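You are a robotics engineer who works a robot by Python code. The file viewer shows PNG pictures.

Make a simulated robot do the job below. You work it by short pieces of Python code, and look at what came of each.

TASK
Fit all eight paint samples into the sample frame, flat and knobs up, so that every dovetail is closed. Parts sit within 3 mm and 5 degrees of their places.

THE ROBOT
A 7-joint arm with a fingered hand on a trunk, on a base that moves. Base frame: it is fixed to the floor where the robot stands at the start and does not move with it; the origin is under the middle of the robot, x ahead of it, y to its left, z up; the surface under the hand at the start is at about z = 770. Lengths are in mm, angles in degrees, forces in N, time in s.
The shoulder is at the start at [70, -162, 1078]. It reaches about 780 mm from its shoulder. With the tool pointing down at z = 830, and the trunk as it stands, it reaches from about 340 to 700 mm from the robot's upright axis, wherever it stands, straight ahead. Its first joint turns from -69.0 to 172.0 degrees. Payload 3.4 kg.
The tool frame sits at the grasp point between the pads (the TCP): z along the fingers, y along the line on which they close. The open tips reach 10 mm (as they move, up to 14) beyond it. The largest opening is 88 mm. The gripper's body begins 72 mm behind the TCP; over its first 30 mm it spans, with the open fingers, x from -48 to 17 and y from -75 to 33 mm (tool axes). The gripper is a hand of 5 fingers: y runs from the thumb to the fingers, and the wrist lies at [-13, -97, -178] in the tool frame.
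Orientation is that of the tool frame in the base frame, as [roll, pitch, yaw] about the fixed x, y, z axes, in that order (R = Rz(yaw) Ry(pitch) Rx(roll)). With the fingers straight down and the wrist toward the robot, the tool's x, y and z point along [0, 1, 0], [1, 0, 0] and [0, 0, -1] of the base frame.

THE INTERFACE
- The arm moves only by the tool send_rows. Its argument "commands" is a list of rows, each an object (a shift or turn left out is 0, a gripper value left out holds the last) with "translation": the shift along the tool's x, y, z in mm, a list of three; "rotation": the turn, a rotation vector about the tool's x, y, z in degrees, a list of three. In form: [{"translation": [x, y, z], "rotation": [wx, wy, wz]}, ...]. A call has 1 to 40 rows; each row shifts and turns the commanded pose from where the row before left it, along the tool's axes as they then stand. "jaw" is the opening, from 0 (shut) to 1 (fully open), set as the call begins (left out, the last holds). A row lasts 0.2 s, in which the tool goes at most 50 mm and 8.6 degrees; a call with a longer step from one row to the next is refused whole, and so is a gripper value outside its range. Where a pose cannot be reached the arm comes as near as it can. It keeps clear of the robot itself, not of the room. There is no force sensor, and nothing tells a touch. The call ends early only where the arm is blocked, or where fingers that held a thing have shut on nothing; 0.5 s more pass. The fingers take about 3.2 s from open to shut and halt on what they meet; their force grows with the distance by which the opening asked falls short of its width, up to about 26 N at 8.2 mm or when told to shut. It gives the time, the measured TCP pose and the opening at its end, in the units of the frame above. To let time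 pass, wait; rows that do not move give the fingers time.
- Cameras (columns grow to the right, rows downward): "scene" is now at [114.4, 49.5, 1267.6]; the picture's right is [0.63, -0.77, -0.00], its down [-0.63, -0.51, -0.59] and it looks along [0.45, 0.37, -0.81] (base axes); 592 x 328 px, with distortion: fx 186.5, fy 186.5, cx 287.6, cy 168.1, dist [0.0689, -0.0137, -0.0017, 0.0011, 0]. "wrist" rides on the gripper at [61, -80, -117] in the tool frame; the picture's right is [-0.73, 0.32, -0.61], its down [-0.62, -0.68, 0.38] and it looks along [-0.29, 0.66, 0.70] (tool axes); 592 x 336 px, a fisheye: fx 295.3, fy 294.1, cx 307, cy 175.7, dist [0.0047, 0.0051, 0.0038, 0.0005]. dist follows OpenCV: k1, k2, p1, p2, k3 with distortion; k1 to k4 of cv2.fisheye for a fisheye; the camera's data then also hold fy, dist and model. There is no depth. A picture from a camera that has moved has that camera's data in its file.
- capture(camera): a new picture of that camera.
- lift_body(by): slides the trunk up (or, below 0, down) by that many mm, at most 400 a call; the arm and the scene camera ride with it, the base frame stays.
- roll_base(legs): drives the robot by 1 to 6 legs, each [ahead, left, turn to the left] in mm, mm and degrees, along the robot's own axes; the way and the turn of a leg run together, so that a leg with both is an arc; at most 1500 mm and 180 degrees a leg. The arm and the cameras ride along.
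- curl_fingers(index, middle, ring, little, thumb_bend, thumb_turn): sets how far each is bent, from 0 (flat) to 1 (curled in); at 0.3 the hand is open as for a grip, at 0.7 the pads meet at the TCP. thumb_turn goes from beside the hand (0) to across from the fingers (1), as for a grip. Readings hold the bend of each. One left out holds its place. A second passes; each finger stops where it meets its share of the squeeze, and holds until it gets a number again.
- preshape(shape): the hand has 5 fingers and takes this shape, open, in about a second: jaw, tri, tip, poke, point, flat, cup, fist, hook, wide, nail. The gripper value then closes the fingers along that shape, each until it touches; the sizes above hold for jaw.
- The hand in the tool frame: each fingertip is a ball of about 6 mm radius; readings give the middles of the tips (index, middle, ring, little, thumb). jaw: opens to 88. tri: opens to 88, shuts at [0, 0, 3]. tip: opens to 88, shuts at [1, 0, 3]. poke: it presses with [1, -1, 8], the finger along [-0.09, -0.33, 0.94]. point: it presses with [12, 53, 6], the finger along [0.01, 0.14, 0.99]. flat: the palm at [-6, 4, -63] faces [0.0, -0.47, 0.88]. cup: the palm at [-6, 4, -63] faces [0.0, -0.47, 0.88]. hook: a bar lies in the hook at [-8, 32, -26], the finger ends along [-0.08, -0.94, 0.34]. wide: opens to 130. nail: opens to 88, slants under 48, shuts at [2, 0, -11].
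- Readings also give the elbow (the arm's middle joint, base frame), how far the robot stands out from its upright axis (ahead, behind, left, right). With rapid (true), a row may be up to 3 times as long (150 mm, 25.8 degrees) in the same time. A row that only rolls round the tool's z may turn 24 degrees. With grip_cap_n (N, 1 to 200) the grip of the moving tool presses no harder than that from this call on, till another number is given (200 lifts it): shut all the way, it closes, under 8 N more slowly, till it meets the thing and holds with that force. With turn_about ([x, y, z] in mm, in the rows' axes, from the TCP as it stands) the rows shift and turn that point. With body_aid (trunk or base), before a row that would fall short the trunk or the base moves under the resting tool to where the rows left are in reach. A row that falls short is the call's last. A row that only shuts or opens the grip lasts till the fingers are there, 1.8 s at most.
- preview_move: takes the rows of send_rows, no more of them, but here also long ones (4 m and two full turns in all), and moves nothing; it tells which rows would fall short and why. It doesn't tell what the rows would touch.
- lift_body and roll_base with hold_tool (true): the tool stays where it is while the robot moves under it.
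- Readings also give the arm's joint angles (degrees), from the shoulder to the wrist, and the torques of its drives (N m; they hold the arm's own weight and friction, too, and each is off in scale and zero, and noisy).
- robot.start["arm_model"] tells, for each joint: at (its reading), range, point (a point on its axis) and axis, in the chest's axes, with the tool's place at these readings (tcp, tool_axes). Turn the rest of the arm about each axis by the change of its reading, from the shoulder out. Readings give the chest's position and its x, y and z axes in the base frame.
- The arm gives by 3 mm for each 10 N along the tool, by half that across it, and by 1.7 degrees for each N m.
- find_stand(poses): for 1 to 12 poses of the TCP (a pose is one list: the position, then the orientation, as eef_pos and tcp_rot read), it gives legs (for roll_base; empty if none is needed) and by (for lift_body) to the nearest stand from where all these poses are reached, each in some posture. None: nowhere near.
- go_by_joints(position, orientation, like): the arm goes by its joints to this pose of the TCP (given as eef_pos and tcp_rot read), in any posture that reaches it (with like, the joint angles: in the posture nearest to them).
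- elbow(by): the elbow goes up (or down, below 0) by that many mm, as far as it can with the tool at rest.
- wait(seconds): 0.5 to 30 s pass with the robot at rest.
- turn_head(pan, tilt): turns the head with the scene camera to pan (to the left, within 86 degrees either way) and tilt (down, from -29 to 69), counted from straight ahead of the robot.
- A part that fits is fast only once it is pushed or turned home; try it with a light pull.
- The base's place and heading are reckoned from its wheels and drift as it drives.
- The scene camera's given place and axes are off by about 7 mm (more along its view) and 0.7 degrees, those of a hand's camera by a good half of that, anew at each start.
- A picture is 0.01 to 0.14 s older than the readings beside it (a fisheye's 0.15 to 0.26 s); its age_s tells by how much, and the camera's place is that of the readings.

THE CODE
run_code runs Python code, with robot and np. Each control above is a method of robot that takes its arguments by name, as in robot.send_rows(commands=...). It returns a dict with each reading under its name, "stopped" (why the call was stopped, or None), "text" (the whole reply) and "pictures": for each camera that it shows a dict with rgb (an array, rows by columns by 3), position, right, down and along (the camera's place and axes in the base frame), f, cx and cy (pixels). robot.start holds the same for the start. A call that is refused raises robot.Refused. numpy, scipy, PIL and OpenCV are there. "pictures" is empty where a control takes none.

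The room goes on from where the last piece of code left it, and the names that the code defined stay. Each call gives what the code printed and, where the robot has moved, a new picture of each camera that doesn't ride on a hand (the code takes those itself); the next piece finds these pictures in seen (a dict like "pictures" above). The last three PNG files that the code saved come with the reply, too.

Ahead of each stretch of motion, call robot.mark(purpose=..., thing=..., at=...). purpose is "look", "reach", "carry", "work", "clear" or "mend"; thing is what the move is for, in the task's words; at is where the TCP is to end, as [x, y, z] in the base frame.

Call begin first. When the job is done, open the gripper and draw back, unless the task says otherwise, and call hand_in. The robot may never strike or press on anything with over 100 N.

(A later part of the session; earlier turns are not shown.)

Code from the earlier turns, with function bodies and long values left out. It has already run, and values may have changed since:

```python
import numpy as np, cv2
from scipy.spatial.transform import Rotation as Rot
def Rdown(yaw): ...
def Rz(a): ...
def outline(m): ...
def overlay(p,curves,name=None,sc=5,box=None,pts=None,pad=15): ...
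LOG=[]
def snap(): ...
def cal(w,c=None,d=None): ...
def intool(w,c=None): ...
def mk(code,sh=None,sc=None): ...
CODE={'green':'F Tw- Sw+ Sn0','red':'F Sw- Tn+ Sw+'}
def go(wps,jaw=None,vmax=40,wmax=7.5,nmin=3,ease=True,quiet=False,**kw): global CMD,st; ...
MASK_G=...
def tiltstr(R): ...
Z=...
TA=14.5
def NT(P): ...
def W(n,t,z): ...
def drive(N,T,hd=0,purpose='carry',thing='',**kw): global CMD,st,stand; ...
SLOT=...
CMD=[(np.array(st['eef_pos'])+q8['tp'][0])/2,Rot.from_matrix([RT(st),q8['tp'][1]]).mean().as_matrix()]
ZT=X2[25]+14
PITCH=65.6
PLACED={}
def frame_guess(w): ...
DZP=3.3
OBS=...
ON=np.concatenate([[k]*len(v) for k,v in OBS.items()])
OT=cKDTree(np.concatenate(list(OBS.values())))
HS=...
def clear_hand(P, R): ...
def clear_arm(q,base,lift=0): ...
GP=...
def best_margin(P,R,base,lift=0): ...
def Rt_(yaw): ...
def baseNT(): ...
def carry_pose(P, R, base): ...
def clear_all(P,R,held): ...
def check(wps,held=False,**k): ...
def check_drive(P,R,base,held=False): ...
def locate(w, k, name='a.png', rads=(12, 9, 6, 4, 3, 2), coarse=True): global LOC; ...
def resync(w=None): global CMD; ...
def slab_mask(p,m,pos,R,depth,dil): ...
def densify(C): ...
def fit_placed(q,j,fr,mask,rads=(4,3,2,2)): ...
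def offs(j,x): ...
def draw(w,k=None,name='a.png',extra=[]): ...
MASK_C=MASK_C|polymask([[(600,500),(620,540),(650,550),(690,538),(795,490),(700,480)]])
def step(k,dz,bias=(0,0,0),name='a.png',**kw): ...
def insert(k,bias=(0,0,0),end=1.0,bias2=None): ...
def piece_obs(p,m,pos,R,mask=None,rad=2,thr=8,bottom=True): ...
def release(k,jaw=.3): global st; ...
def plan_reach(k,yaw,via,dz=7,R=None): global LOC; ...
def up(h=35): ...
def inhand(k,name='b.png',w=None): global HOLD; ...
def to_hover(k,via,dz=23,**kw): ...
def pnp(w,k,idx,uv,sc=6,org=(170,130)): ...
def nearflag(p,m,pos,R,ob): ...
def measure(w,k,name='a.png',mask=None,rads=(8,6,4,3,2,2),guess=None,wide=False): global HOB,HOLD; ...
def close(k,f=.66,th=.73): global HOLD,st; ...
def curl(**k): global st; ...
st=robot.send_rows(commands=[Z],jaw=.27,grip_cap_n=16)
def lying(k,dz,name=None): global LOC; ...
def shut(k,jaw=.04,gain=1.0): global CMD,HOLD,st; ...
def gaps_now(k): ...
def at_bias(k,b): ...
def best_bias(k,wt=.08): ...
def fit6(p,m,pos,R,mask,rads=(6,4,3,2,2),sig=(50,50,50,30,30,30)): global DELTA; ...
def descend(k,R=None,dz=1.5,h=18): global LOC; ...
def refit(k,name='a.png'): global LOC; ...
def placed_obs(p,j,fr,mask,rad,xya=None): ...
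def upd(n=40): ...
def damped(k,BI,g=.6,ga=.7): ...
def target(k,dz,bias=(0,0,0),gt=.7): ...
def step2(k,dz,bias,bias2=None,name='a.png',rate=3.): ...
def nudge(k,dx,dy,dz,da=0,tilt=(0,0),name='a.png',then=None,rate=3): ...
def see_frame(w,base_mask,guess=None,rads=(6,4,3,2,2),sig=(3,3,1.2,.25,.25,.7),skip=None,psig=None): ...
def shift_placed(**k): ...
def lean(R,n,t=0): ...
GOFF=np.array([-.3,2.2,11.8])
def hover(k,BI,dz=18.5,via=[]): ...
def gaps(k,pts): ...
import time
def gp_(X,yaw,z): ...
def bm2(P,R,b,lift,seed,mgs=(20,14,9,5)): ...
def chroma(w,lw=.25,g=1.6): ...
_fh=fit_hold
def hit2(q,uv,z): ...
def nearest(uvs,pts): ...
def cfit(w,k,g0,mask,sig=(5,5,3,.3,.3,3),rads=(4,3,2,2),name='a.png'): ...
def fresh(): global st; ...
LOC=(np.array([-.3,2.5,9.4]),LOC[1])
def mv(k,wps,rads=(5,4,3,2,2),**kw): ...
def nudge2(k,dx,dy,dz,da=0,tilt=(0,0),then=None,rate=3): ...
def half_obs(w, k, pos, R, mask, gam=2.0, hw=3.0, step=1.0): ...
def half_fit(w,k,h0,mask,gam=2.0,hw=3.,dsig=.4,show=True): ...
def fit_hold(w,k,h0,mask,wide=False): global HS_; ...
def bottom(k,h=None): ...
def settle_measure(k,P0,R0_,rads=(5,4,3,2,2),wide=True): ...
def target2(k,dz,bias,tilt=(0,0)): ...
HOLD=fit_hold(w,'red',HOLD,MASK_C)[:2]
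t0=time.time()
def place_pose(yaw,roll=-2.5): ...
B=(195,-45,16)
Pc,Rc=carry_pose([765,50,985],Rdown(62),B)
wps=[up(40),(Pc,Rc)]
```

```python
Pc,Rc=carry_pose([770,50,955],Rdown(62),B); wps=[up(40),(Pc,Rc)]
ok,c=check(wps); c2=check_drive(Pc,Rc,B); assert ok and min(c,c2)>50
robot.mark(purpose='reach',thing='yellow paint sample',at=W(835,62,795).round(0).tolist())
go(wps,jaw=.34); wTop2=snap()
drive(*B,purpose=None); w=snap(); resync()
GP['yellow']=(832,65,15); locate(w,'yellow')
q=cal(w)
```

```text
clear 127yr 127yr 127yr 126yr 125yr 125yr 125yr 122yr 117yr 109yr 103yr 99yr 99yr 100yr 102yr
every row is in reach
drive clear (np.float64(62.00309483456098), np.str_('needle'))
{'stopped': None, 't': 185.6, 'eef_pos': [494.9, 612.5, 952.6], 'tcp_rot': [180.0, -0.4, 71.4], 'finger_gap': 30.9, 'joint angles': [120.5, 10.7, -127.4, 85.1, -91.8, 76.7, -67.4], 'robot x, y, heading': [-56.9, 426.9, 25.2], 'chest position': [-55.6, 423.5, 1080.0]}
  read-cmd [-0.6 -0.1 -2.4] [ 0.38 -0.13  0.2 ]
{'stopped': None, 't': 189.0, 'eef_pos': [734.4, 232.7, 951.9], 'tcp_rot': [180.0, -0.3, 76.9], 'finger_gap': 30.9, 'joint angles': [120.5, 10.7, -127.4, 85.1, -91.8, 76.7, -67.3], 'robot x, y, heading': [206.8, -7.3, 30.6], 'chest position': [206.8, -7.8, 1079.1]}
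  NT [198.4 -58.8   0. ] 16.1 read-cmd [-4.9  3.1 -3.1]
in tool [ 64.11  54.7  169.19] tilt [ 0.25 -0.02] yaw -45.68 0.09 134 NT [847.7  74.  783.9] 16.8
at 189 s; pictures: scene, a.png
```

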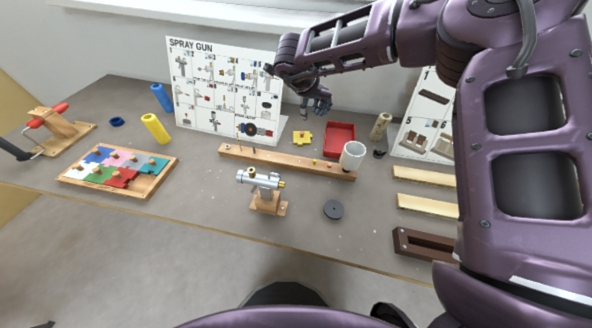

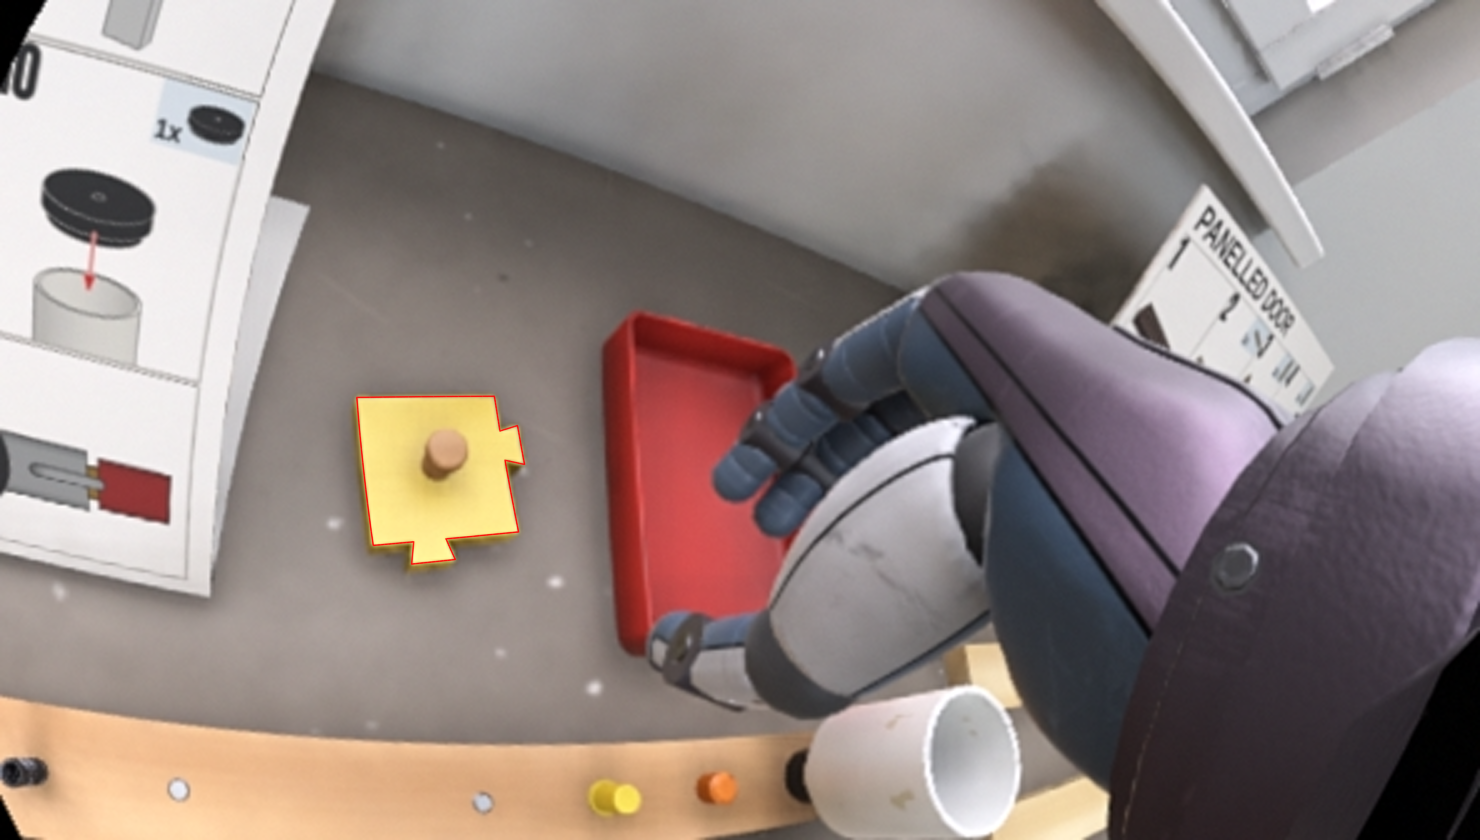

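```python
L=[('poster corner',210,597,772),('poster back',310,205,772),('tray far',635,313,803),('tray near',650,660,803),('cup top',972,762,903),('cup foot',800,775,797),('rail edge',470,742,797),('yel bit',603,797,797)]
for nm,u,v,z in L: print(nm,hit2(q,(u/2.5,v/2.5),z))
for k_ in ('poster','tray','cup','rail'): print(k_,OBS[k_].min(0),OBS[k_].max(0))
# poster edge against plane T=const
c=NT(np.array(q['position'])); print('cam',c)
for u,v in [(228,400),(272,195),(335,2)]:
    X1=hit2(q,(u/2.5,v/2.5),772); print(X1,[ (c+(X1-c)*(z-c[2])/(772-c[2])).round(0) for z in (850,900,950)])
print(HS.round(0)[::6])
```

```text
poster corner [776. 157. 772.]
poster back [969. 163. 772.]
tray far [945.  -9. 803.]
tray near [773. -22. 803.]
cup top [722. -99. 903.]
cup foot [ 723. -104.  797.]
rail edge [734.  52. 797.]
yel bit [715.  -3. 797.]
poster [772. 135. 772.] [ 934.  557. 1030.]
tray [ 765. -140.  770.] [930. -30. 805.]
cup [ 667.32672505 -137.67327495  800.        ] [726.67327495 -78.32672505 903.        ]
rail [ 678. -150.  770.] [722. 335. 797.]
cam [ 722.98807663  127.11891143 1075.73137044]
[858. 168. 772.] [array([823., 158., 850.]), array([801., 151., 900.]), array([779., 144., 950.])]
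[968. 184. 772.] [array([905., 169., 850.]), array([865., 160., 900.]), array([824., 151., 950.])]
[1131.  209.  772.] [array([1026.,  188.,  850.]), array([959., 174., 900.]), array([892., 161., 950.])]
[[  5.  22.   0.   8.]
 [  2. -28. -50.  20.]
 [-14. -15. -85.  42.]]
at 189 s; pictures: none, as the robot has not moved
```

```python
from scipy.spatial import cKDTree
def set_obs(off,**sp):
    global OT,ON
    OT=cKDTree(np.concatenate([v+np.r_[sp.get(k,off),0] for k,v in OBS.items()])); ON=np.concatenate([[k]*len(v) for k,v in OBS.items()])
set_obs((12,14),cup=(25,7),poster=(4,18),tray=(12,18)); print(HS.round(0))
X=CMD[0]+CMD[1]@LOC[0]; RX=CMD[1]@LOC[1]; R=Rt_(60); P=X-R@GOFF+[0,0,7]
wps=[(P+W(-8,-4,55),R,1.3),(P,R,1.8)]; print(check(wps,vmax=38))
for Xs in ((815,72),(825,75),(835,76)):
  for g in (135,55):
    m_,q_=bm2(*gp_(Xs,g,ZT),baseNT(),0,[95,25,-115,80,-120,55,-90],(20,14,10,7,5)); print(Xs,g,m_,q_.round(0),clear_hand(*gp_(Xs,g,ZT)),clear_arm(q_,baseNT()))
```

```text
[[   5.   22.    0.    8.]
 [ -10.   22.    0.    8.]
 [ -24.   22.   -2.    8.]
 [ -37.   23.  -12.    8.]
 [   0.  -22.    0.    8.]
 [   2.  -26.  -25.   12.]
 [   2.  -28.  -50.   20.]
 [   8.   30.  -28.   12.]
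 [ -12.   32.  -28.   12.]
 [ -32.   30.  -32.   12.]
 [   2.   22.  -58.   20.]
 [ -28.   22.  -58.   20.]
 [ -14.  -15.  -85.   42.]
 [ -13.  -45. -110.   38.]
 [ -13.  -70. -142.   40.]
 [ -13.  -97. -178.   45.]
 [  57.  -82. -126.   22.]
 [  30.  -85. -135.   18.]]
clear 95cu 104po 81po 61po 48po 39tr 36tr
every row is in reach
(True, np.float64(36.60702405029652))
(815, 72) 135 20 [  91.   24. -115.   73. -101.   33. -148.] (np.float64(45.40552884588737), np.str_('poster')) (np.float64(48.152632106858086), np.str_('cup'))
(815, 72) 55 10 [  95.   -2. -132.   55.  -97.   71.  -66.] (np.float64(34.15336076424675), np.str_('tray')) (np.float64(97.04226872171331), np.str_('gun'))
(825, 75) 135 20 [  95.   20. -123.   69.  -91.   27. -152.] (np.float64(42.718818629172624), np.str_('poster')) (np.float64(53.066377738888484), np.str_('cup'))
(825, 75) 55 10 [  94.   -3. -131.   50.  -97.   71.  -69.] (np.float64(37.18127296706136), np.str_('tray')) (np.float64(96.76973531497937), np.str_('gun'))
(835, 76) 135 14 [  89.   21. -114.   65.  -94.   33. -158.] (np.float64(43.277629301748156), np.str_('poster')) (np.float64(51.55790155969314), np.str_('cup'))
(835, 76) 55 10 [  92.   -4. -130.   44.  -97.   71.  -73.] (np.float64(38.08071578672522), np.str_('tray')) (np.float64(94.0655111096571), np.str_('gun'))
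at 189 s; pictures: scene
```

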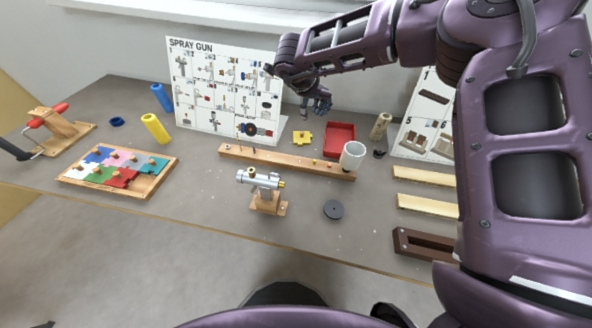

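```python
go(wps,vmax=38)
LOC=(R.T@(X-P),R.T@RX); w=fresh(); print(LOC[0],cal(w)['tp'][0],st['joint angles'])
h0=_fh(w,'yellow',LOC,MASK_G|MASK_C,True)[:2]
LOC=cfit(w,'yellow',(h0[0],LOC[1]),MASK_G|MASK_C,rads=(6,4,3,2,2))
```

```text
{'stopped': None, 't': 190.7, 'eef_pos': [800.3, 285.2, 802.1], 'tcp_rot': [-179.9, 0.0, 74.6], 'finger_gap': 30.9, 'joint angles': [91.8, -2.5, -127.2, 43.2, -99.8, 68.7, -79.5], 'robot x, y, heading': [206.8, -7.2, 30.6], 'chest position': [206.1, -6.7, 1077.7]}
  read-cmd [ 0.   0.6 -0.1] [0.03 0.1  0.1 ]
[-0.3  2.2 18.8] [801.99103051 284.57735622 801.71776673] [91.8, -2.5, -127.2, 43.3, -99.8, 68.6, -79.4]
lin [-0.19  1.85 17.64] tilt [-0.23 -0.09] yaw -43.34 0.1 107 -0.27
chroma [-0.23  1.9  17.45] tilt [-0.13 -0.1 ] yaw -43.30 0.07 106 0.16
at 191 s; pictures: scene, a.png
```

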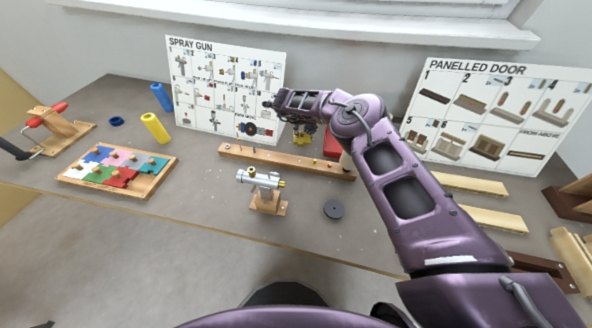

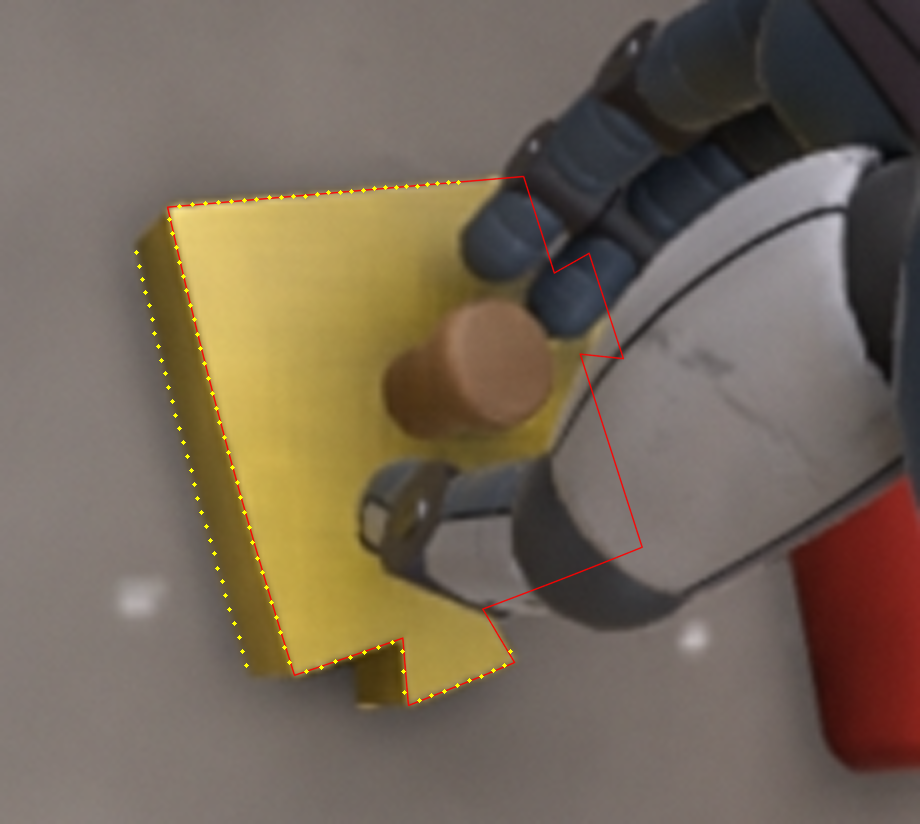

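```python
LOC=(LOC[0]+[-.7,0,0],LOC[1]); shut('yellow')
z0=CMD[0][2]; R2=Rt_(135); P2=W(815,72,0)-R2@GOFF; P2[2]=z0
wps=[(CMD[0]+[0,0,12],CMD[1],1.2),(P2+[0,0,12],Rt_(129)),(P2+[0,0,3.5],R2,1.5)]
ok,c=check(wps,True); print(c)
assert ok and c>15 and 5<st['finger_gap']<12
robot.mark(purpose='carry',thing='yellow paint sample',at=P2.round(1).tolist())
go(wps); w=fresh(); inhand('yellow',w=w); print(z0,cal(w)['tp'][0],st['joint torques'])
```

```text
192.9 None 8.0 [0.67, 0.69, 0.71, 0.71, 0.66, 1.0] [[6.2, 9.6, 2.4], [-8.5, 7.0, 2.9], [0.2, -9.5, 2.6]]
hold [-0.01  1.42 11.2 ] tilt [-0.49  0.42] yaw -43.87 0.11 114
clear 35tr 37tr 38tr 39tr 40tr 42tr 44tr 41tr 38tr 35ra 32ra 31ra 31ra 31ra
every row is in reach
31.312855742629026
{'stopped': None, 't': 196.2, 'eef_pos': [771.7, 272.2, 800.0], 'tcp_rot': [179.9, 0.0, 149.6], 'finger_gap': 6.2, 'joint angles': [93.0, 22.6, -118.5, 72.2, -98.8, 30.8, -148.2], 'robot x, y, heading': [206.8, -7.2, 30.6], 'chest position': [206.3, -8.2, 1081.7]}
  read-cmd [ 2.1  0.2 -0.1] [ 0.09 -0.05  0.1 ]
hold [ 0.54  0.47 12.38] tilt [-2.1   2.31] yaw -44.32 0.25 106
796.5977619537839 [770.65496749 272.60224412 798.7383826 ] [14.73, -0.32, 4.45, -1.99, -0.2, -0.37, -0.05]
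at 197 s; pictures: scene, c.png, b.png
```

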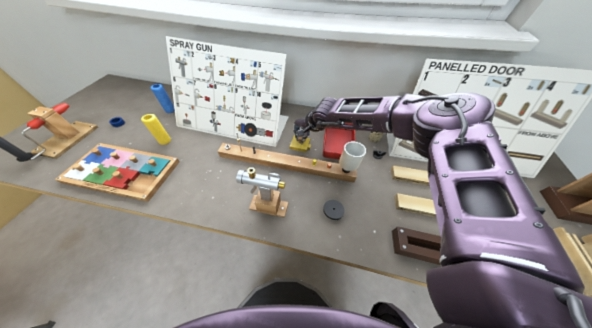

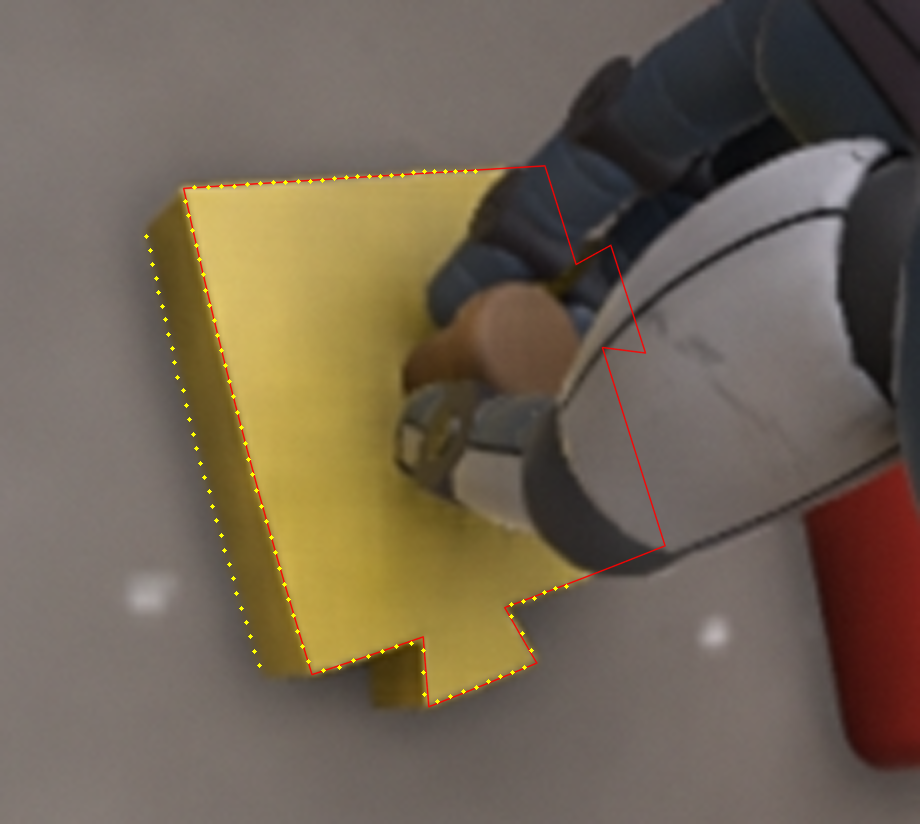

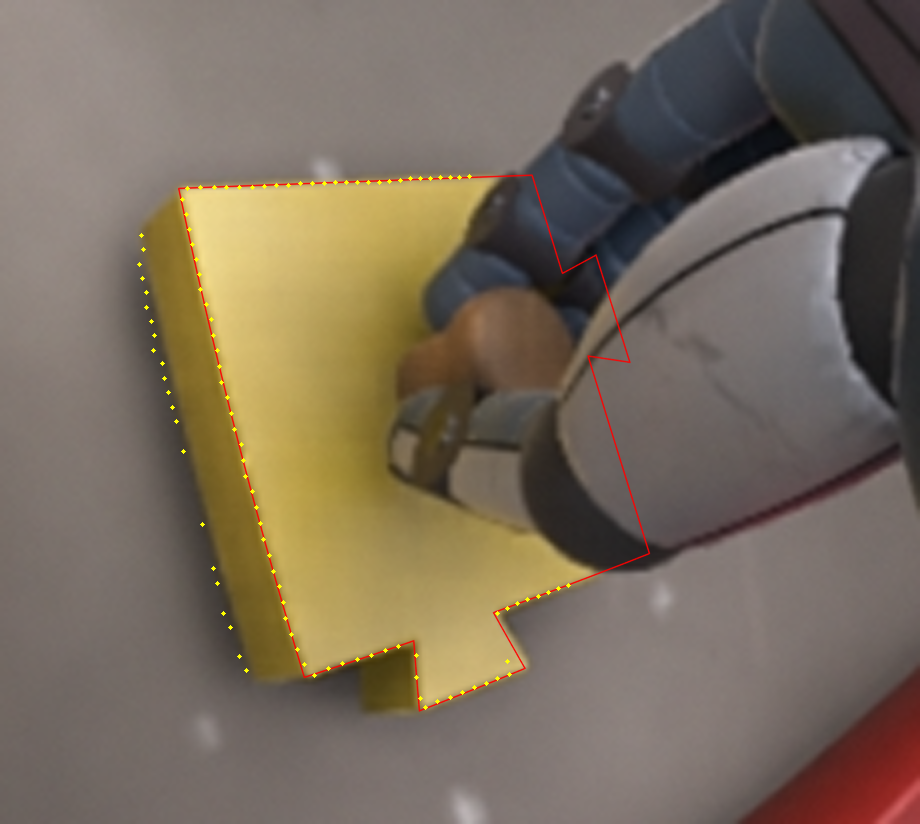

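```python
go([(CMD[0]+[0,0,-2.4],CMD[1],1)],nmin=1,ease=False,quiet=True); print(st['eef_pos'],st['joint torques'])
robot.mark(purpose='reach',thing='yellow paint sample',at=CMD[0].round(1).tolist())
st=robot.send_rows(commands=[Z],jaw=.34); w=snap()
LOC=cfit(w,'yellow',(HOLD[0]+[0,.5,.5],CMD[1].T@Rz(135-44.3+TA)),MASK_G|MASK_C,rads=(6,4,3,2,2),name='b.png')
X=CMD[0]+CMD[1]@LOC[0]; RX=CMD[1]@LOC[1]; R=Rt_(54); P=X-R@GOFF+[0,0,7]
wps=[(CMD[0]+[0,0,22],Rt_(128),1.3),(P+[0,0,16],Rt_(60)),(P,R,1.3)]; ok,c=check(wps); assert ok and c>15 and 10<LOC[0][2]<16
go(wps); LOC=(R.T@(X-P),R.T@RX); w=fresh(); print(LOC[0],cal(w)['tp'][0],st['joint angles'])
h0=_fh(w,'yellow',LOC,MASK_G|MASK_C,True)[:2]
LOC=cfit(w,'yellow',(h0[0],LOC[1]),MASK_G|MASK_C,rads=(6,4,3,2,2))
```

```text
[772.0, 272.9, 799.0] [14.25, -0.52, 4.85, -1.67, -0.15, -0.33, -0.03]
lin [ 0.84  0.54 14.16] tilt [-0.33  0.19] yaw -45.58 0.26 106 -0.82
chroma [ 0.91  0.28 13.39] tilt [-0.18  0.14] yaw -45.46 0.26 107 -0.27
clear 44po 45po 47po 50po 53tr 50tr 47tr 45tr 43tr 42tr 41tr 40tr 36tr 34tr
every row is in reach
{'stopped': None, 't': 202.3, 'eef_pos': [767.8, 275.1, 802.9], 'tcp_rot': [-179.8, 0.0, 68.6], 'finger_gap': 28.6, 'joint angles': [92.4, 0.8, -121.7, 55.3, -105.7, 77.3, -66.5], 'robot x, y, heading': [206.8, -7.2, 30.6], 'chest position': [206.0, -7.7, 1081.6]}
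  read-cmd [ 0.7  1.3 -0.2] [0.07 0.19 0.1 ]
[-0.3  2.2 18.8] [767.76608145 274.23514499 803.23463141] [92.4, 0.8, -121.7, 55.4, -105.8, 77.3, -66.5]
lin [ 0.99  3.09 18.67] tilt [0.09 0.24] yaw 35.30 0.14 102 -0.2
chroma [ 0.92  3.03 18.34] tilt [0.17 0.19] yaw 35.31 0.12 101 0.19
at 203 s; pictures: scene, b.png, a.png
```

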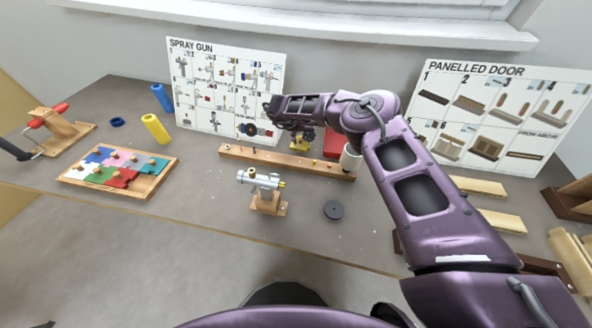

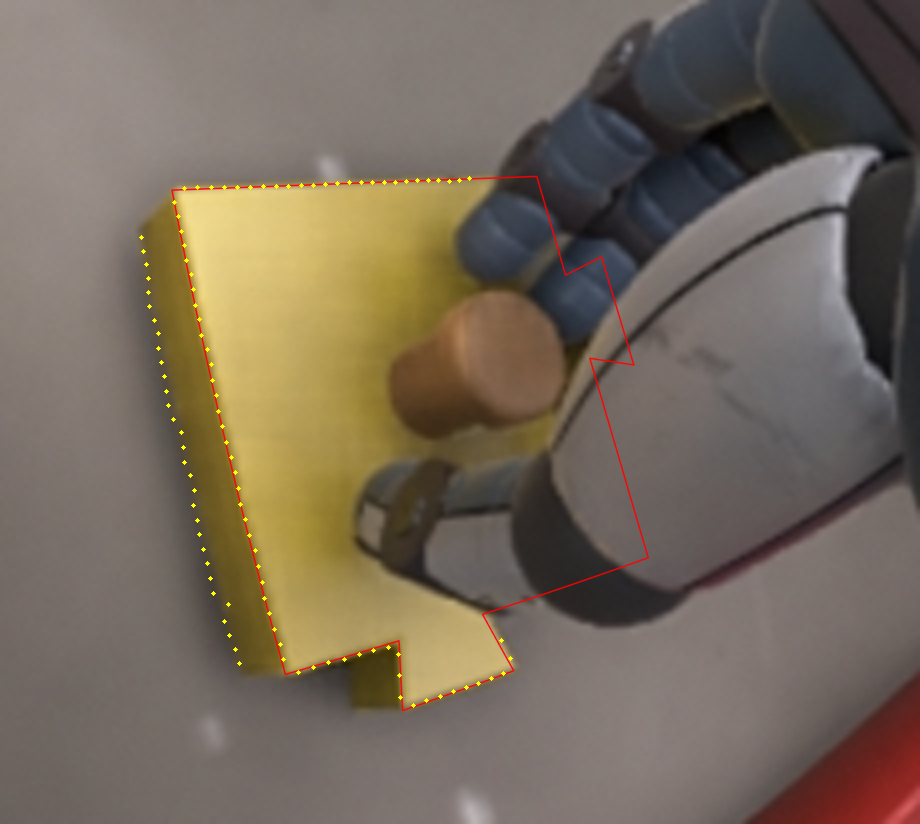

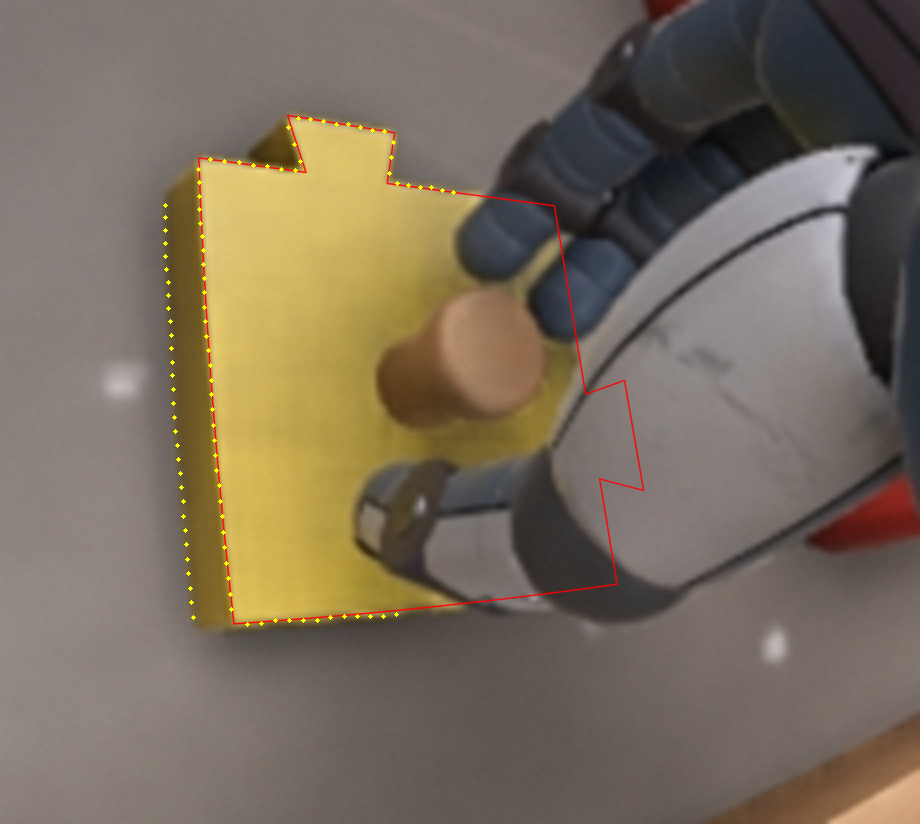

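```python
LOC=(LOC[0]+[.3,0,0],LOC[1]); shut('yellow')
B=(75,340,19)
Pc,Rc=carry_pose([495,478,1005],Rdown(146),B); print(NT(Pc))
wps=[up(45),(W(740,65,965),Rt_(100)),(Pc,Rc)]
print(check(wps,True)); check_drive(Pc,Rc,B,True); print(best_margin(*gp_((497,500),146,ZT+8),B))
print(clear_arm(best_margin(*gp_((497,500),146,ZT+8),B)[1],B))
```

```text
204.4 None 8.1 [0.67, 0.67, 0.71, 0.71, 0.66, 1.0] [[4.2, 10.0, 3.0], [-9.3, 9.3, 3.0], [-0.1, -9.0, 0.7]]
hold [-1.69  2.18 11.18] tilt [1.26 1.75] yaw 35.19 0.13 118
[ 624.85415175   57.82498861 1005.        ]
clear 31ra 32ra 32po 40po 51po 58po 72po 89po 103cu 104cu 107cu 93gu 76gu 60gu 49gu 44gu
every row is in reach
(True, np.float64(31.37019637667545))
drive clear (np.float64(32.247956101488384), 'gun*')
(20, array([  78.91815002,   34.39475071,  -97.58188199,  118.86010058, -136.33006016,   60.20659969, -120.37625274]))
(np.float64(32.71801383679613), np.str_('gun'))
at 204 s; pictures: scene, c.png
```

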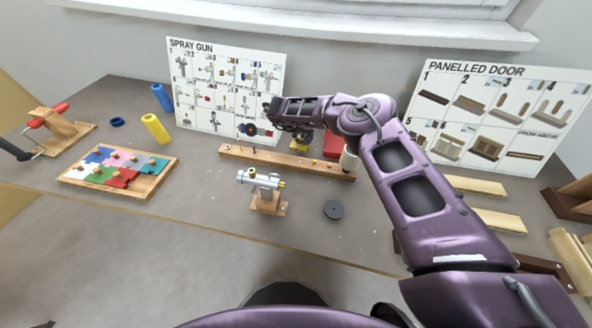

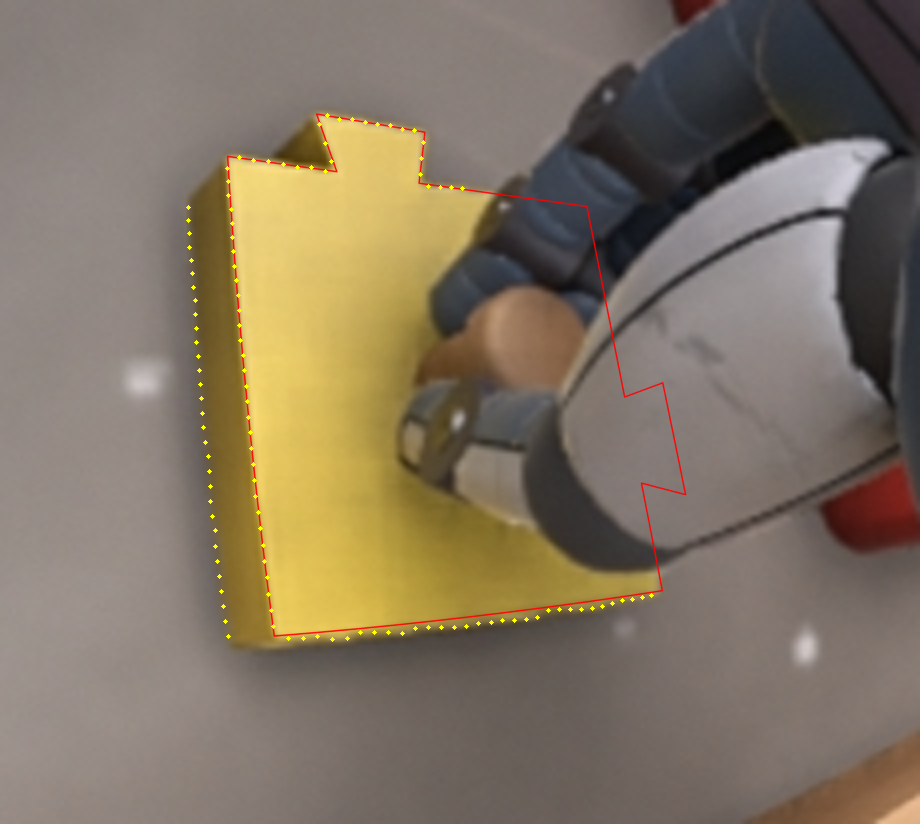

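```python
B=(72,355,17)
Pc,Rc=carry_pose([495,478,1015],Rdown(146),B)
wps=[up(45),(W(740,65,970),Rt_(100)),(Pc,Rc)]
ok,c=check(wps,True); c2=check_drive(Pc,Rc,B,True); assert ok and c>25 and c2>35
robot.mark(purpose='carry',thing='yellow paint sample',at=W(500,500,803).round(0).tolist())
go(wps)
drive(*B,purpose=None); w=snap(); resync()
inhand('yellow','c.png',w)
g0=frame_guess(w); FR=g0; overlay(intool(w),[np.c_[outline(mk(CODE[j]))@Rz(v[2])[:2,:2].T+v[:2],np.full(len(outline(mk(CODE[j]))),DZP)]@g0[1].T+g0[0] for j,v in PLACED.items()],'a.png',2.5,(0,0,592,336))
```

```text
clear 31ra 32po 32po 41po 52po 60po 75po 94po 105cu 107cu 110gu 94gu 78gu 64gu 55gu 52gu
every row is in reach
drive clear (np.float64(41.810963411570455), 'gun*')
{'stopped': None, 't': 208.1, 'eef_pos': [589.7, 210.9, 1014.9], 'tcp_rot': [180.0, 0.2, 159.9], 'finger_gap': 7.5, 'joint angles': [125.0, 36.6, -107.8, 120.3, -91.6, 53.1, -130.7], 'robot x, y, heading': [206.8, -7.2, 30.6], 'chest position': [205.3, -8.6, 1080.8]}
  read-cmd [ 0.7 -0.9 -0.1] [-0.07 -0.19  0.3 ]
{'stopped': None, 't': 211.1, 'eef_pos': [349.3, 600.1, 1015.3], 'tcp_rot': [179.9, 0.2, 160.9], 'finger_gap': 7.4, 'joint angles': [124.9, 36.6, -107.8, 120.2, -91.6, 53.1, -130.7], 'robot x, y, heading': [-28.4, 374.1, 31.9], 'chest position': [-30.1, 373.2, 1080.1]}
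  NT [ 66.2 369.3   0. ] 17.4 read-cmd [ 0.6 -1.6  0.3]
hold [-2.28  0.58 10.74] tilt [-1.82  3.86] yaw 35.25 0.15 117
at 211 s; pictures: scene, c.png, a.png
```

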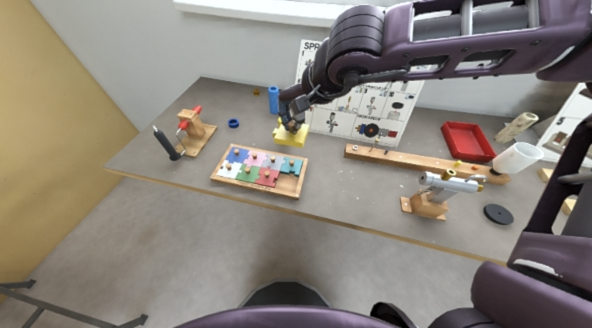

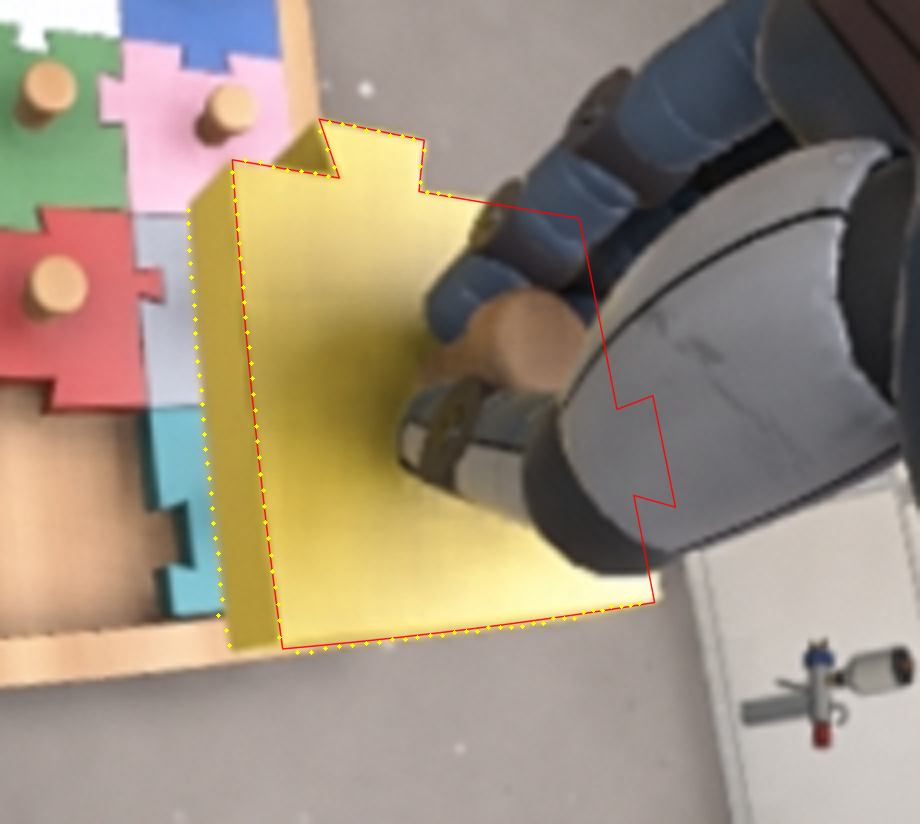

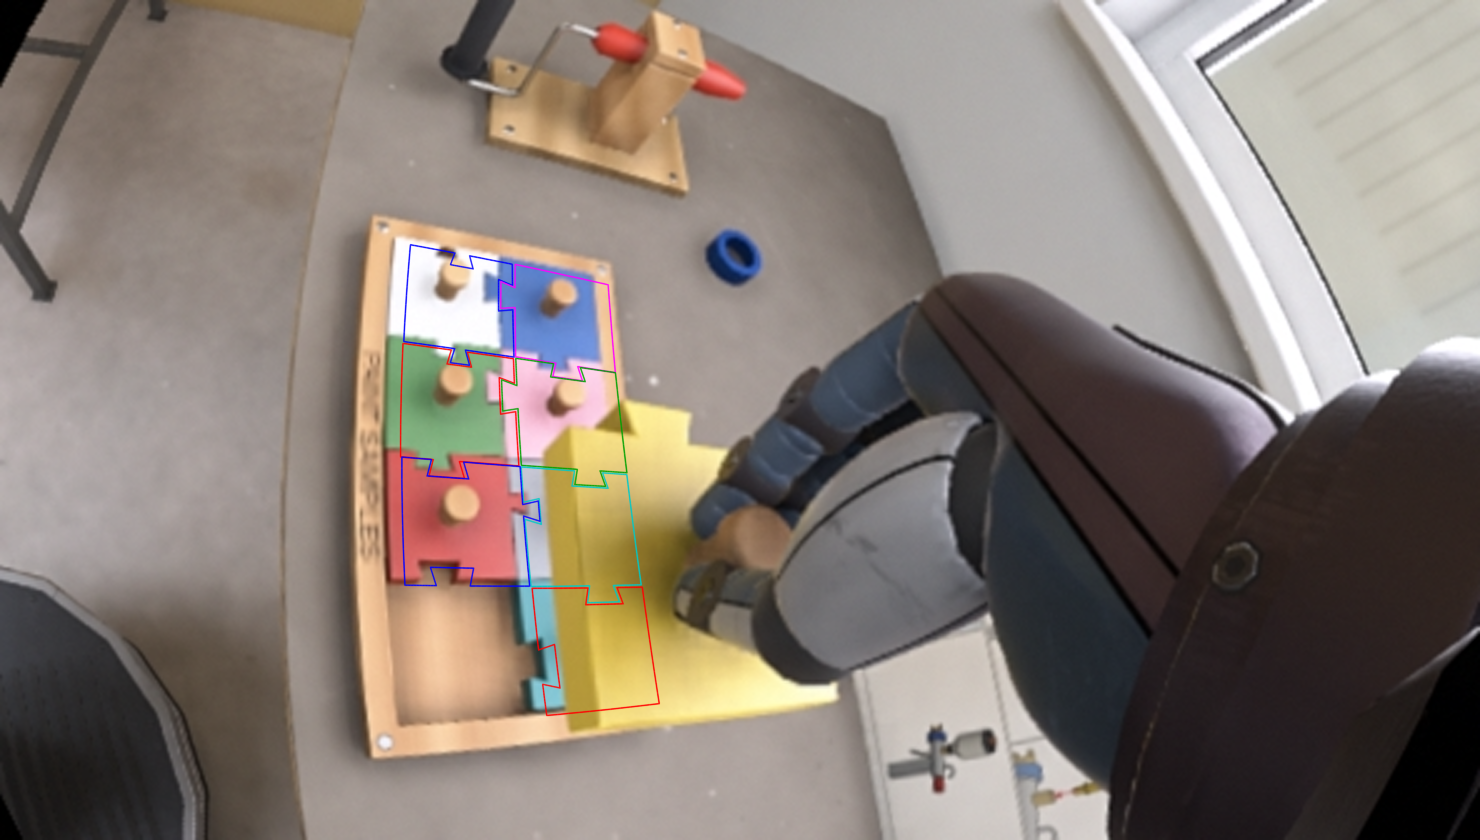

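```python
g1=(g0[0]+g0[1]@np.array([-8,4.5,0]),g0[1]); PSIG=.3
d,a=measure(w,'yellow',guess=g1,rads=(5,4,3,2,2))
for h in HS_: print(h[0].round(2),tiltstr(h[1]))
upd(); BI=best_bias('yellow',.03); print(outline(mk(CODE['yellow'])).round(1))
```

```text
frame n 31 85 e 0.14 dx [-0.8 -1.1 -0.7  0.1  0.2 -0.7 -0.3] sd [0.11 0.15 0.36 0.14 0.15 0.07] NT [515.3 605.4 789.3]
    green [-0.14 -0.33  0.31] was [-0.37 -0.46  0.41] 72
    white [-0.54 -0.58  0.41] was [-0.4  -0.75  0.31] 91
    blue [ 0.13 -0.69 -0.43] was [-0.37 -0.54 -0.47] 49
    pink [-0.55  0.84  0.35] was [-0.33  0.41  0.43] 77
    grey [0.07 0.74 0.29] was [-0.15  0.8   0.22] 44
    teal [ 0.46  1.2  -0.16] was [ 0.41  1.07 -0.13] 42
    red [0.38 0.78 0.17] was [0.6 0.8 0.1] 113
hold [-2.28  0.58 10.74] tilt [-1.82  3.86] yaw 35.25 0.16 117 dl -0.17 | OFF [ -1.76 -11.34 211.46] rot [-2.    3.31 -2.48]
[-2.44  0.7  11.2 ] tilt [-2.41  3.55] yaw 35.49
[-2.43  0.78 11.23] tilt [-2.17  3.82] yaw 35.31
[-1.96  0.26  9.81] tilt [-0.89  4.22] yaw 34.94
[-2.43  0.55 11.43] tilt [-3.5   3.82] yaw 35.76
  bias [0.52 0.98 0.3 ] {'wall': 1.25, 'grey': 1.54, 'teal': 1.1, 'red': 1.1}
[[ 32.1 -32.1]
 [ 32.1  32.1]
 [-32.1  32.1]
 [-32.1  14.9]
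 [-41.1  17.4]
 [-41.1  -1.5]
 [-32.1   0.9]
 [-32.1 -32.1]
 [  0.9 -32.1]
 [ -1.5 -41.1]
 [ 17.4 -41.1]
 [ 14.9 -32.1]]
at 211 s; pictures: a.png, b.png
```

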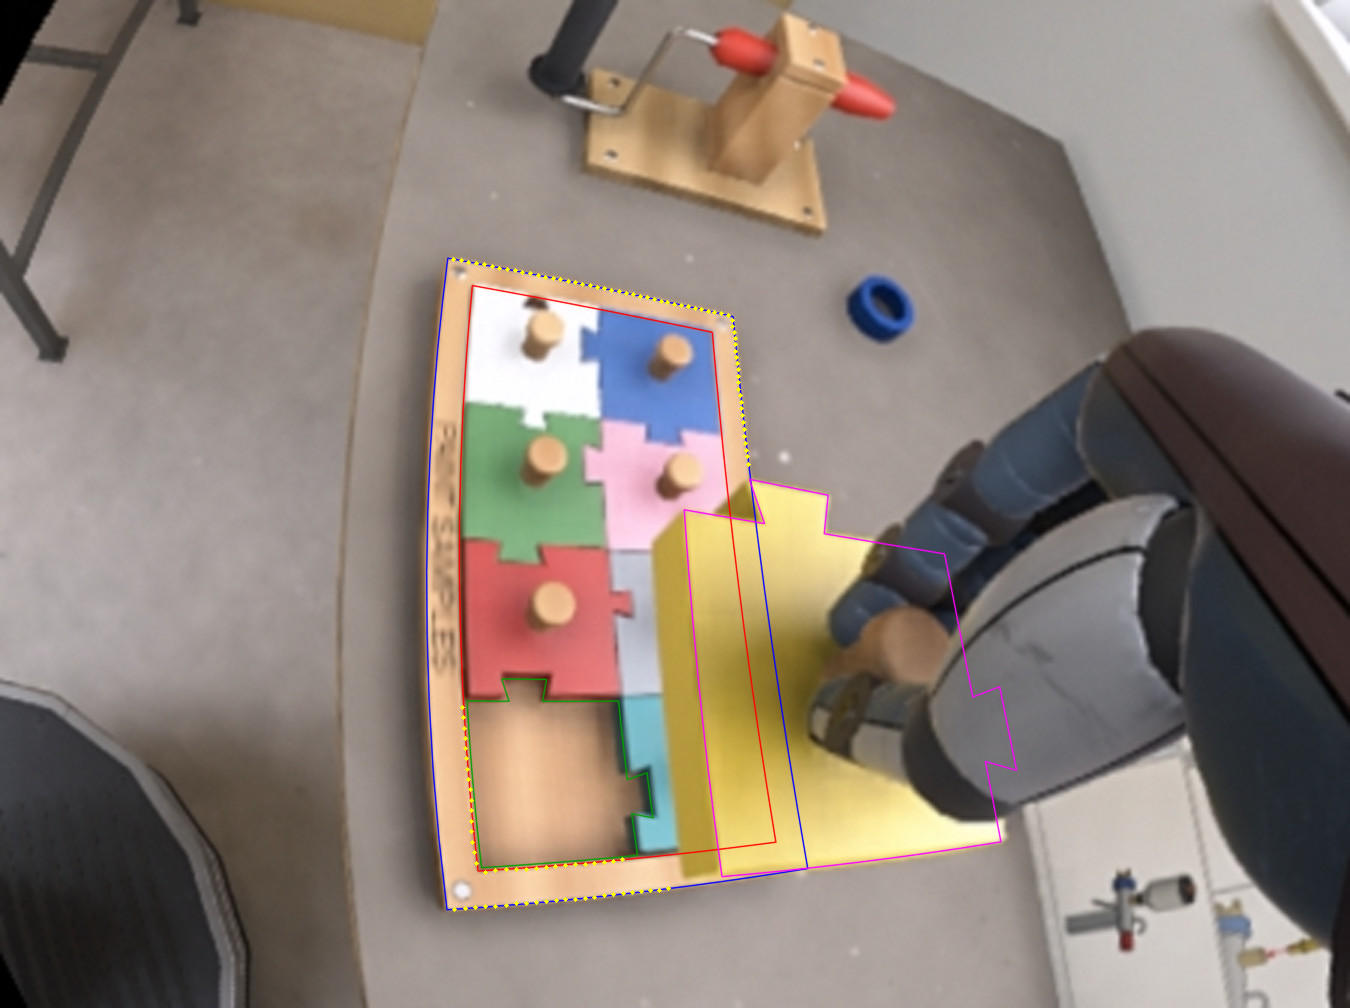

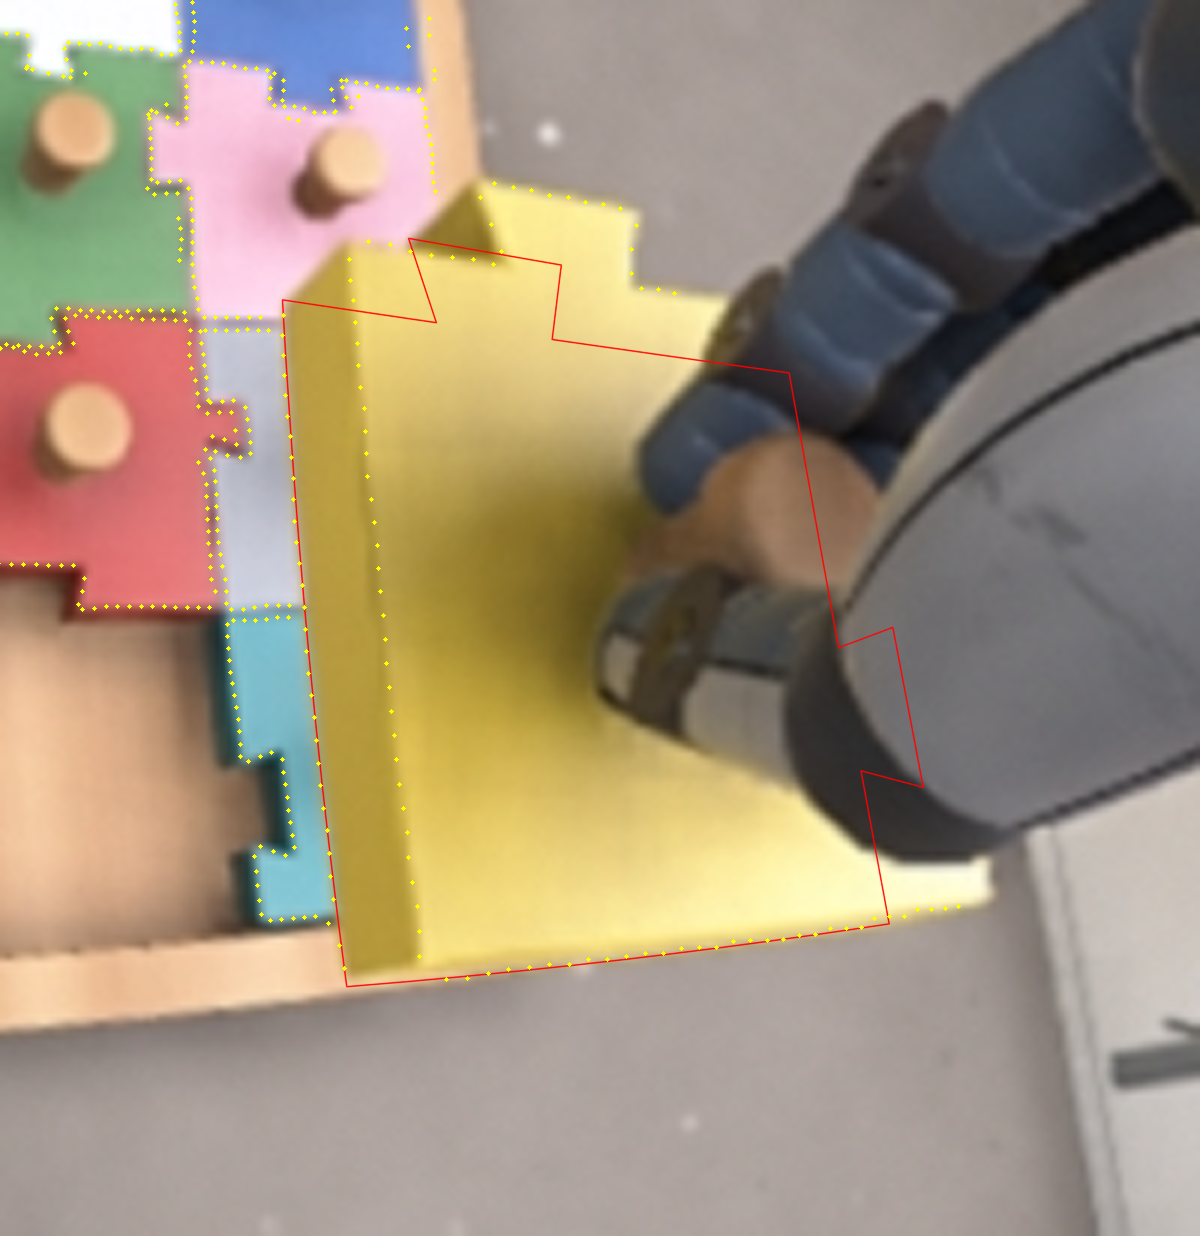

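```python
set_obs((-20,12))
HOLD=(np.array([-2.4,.7,11.2]),HS_[1][1])
a1=target('yellow',50,BI,1); b1=target('yellow',18.5,BI,1); ok,c=check([a1,b1+(1.6,)],True); assert ok
b,a=mv('yellow',[a1,b1+(1.6,)],rads=(8,6,4,3,2,2),vmax=38); print(clear_arm(np.array(st['joint angles']),baseNT()))
```

```text
clear 164yr 146yr 132yr 128yr 124yr 123yr 123yr 123yr
every row is in reach
{'stopped': None, 't': 213.2, 'eef_pos': [344.5, 610.2, 821.1], 'tcp_rot': [176.5, 1.9, 163.6], 'finger_gap': 7.4, 'joint angles': [95.9, 33.7, -116.6, 123.0, -141.4, 47.8, -108.9], 'robot x, y, heading': [-28.5, 374.1, 31.9], 'chest position': [-29.9, 373.1, 1080.2]}
  read-cmd [-1.  -1.4 -1.3] [-0.16  0.13  0.06]
 frame n 53 148 e 0.14 dx [-1.6 -0.1 -0.7  0.1 -0.   0.  -0.4] sd [0.08 0.07 0.13 0.07 0.07 0.04] NT [516.1 604.2 788.7]
    green [-0.07 -0.04  0.21] was [-0.14 -0.33  0.31] 67
    white [-0.46 -0.6   0.29] was [-0.54 -0.58  0.41] 74
    blue [ 0.48 -0.82 -0.41] was [ 0.13 -0.69 -0.43] 33
    pink [-0.48  1.08  0.56] was [-0.55  0.84  0.35] 68
    grey [0.25 0.5  0.31] was [0.07 0.74 0.29] 37
    teal [ 0.47  1.59 -0.09] was [ 0.46  1.2  -0.16] 21
    red [0.47 0.63 0.4 ] was [0.38 0.78 0.17] 75
hold [-2.42  1.59 11.28] tilt [0.99 3.56] yaw 34.10 0.18 87 dl 0.52 | OFF [-0.26  2.5  17.44] rot [-1.51 -2.56 -1.02]
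  gaps {'wall': 0.7, 'grey': 0.86, 'teal': 0.9, 'red': -0.5} bottom z over neighbours 1.3..5.9
   213.7 [0.68, 0.68, 0.71, 0.71, 0.66, 1.0] [11.45, 0.54, 4.76, -0.66, -0.38, -0.1, -0.02] [-1.1 -1.4 -1.2]
    bottom [-0.37  1.75 17.95] [-1.28 -1.9  -0.93]
    bottom [-0.42  1.67 17.92] [-1.23 -1.75 -0.89]
    bottom [ 1.85  2.96 16.52] [-2.03 -4.02 -1.24]
    bottom [-0.75  1.4  18.27] [-0.7  -1.36 -0.55]
    bottom [ 0.35  2.13 17.46] [-1.51 -2.56 -1.02]
(np.float64(97.10375347024683), np.str_('gun'))
at 214 s; pictures: scene, a.png, b.png
```

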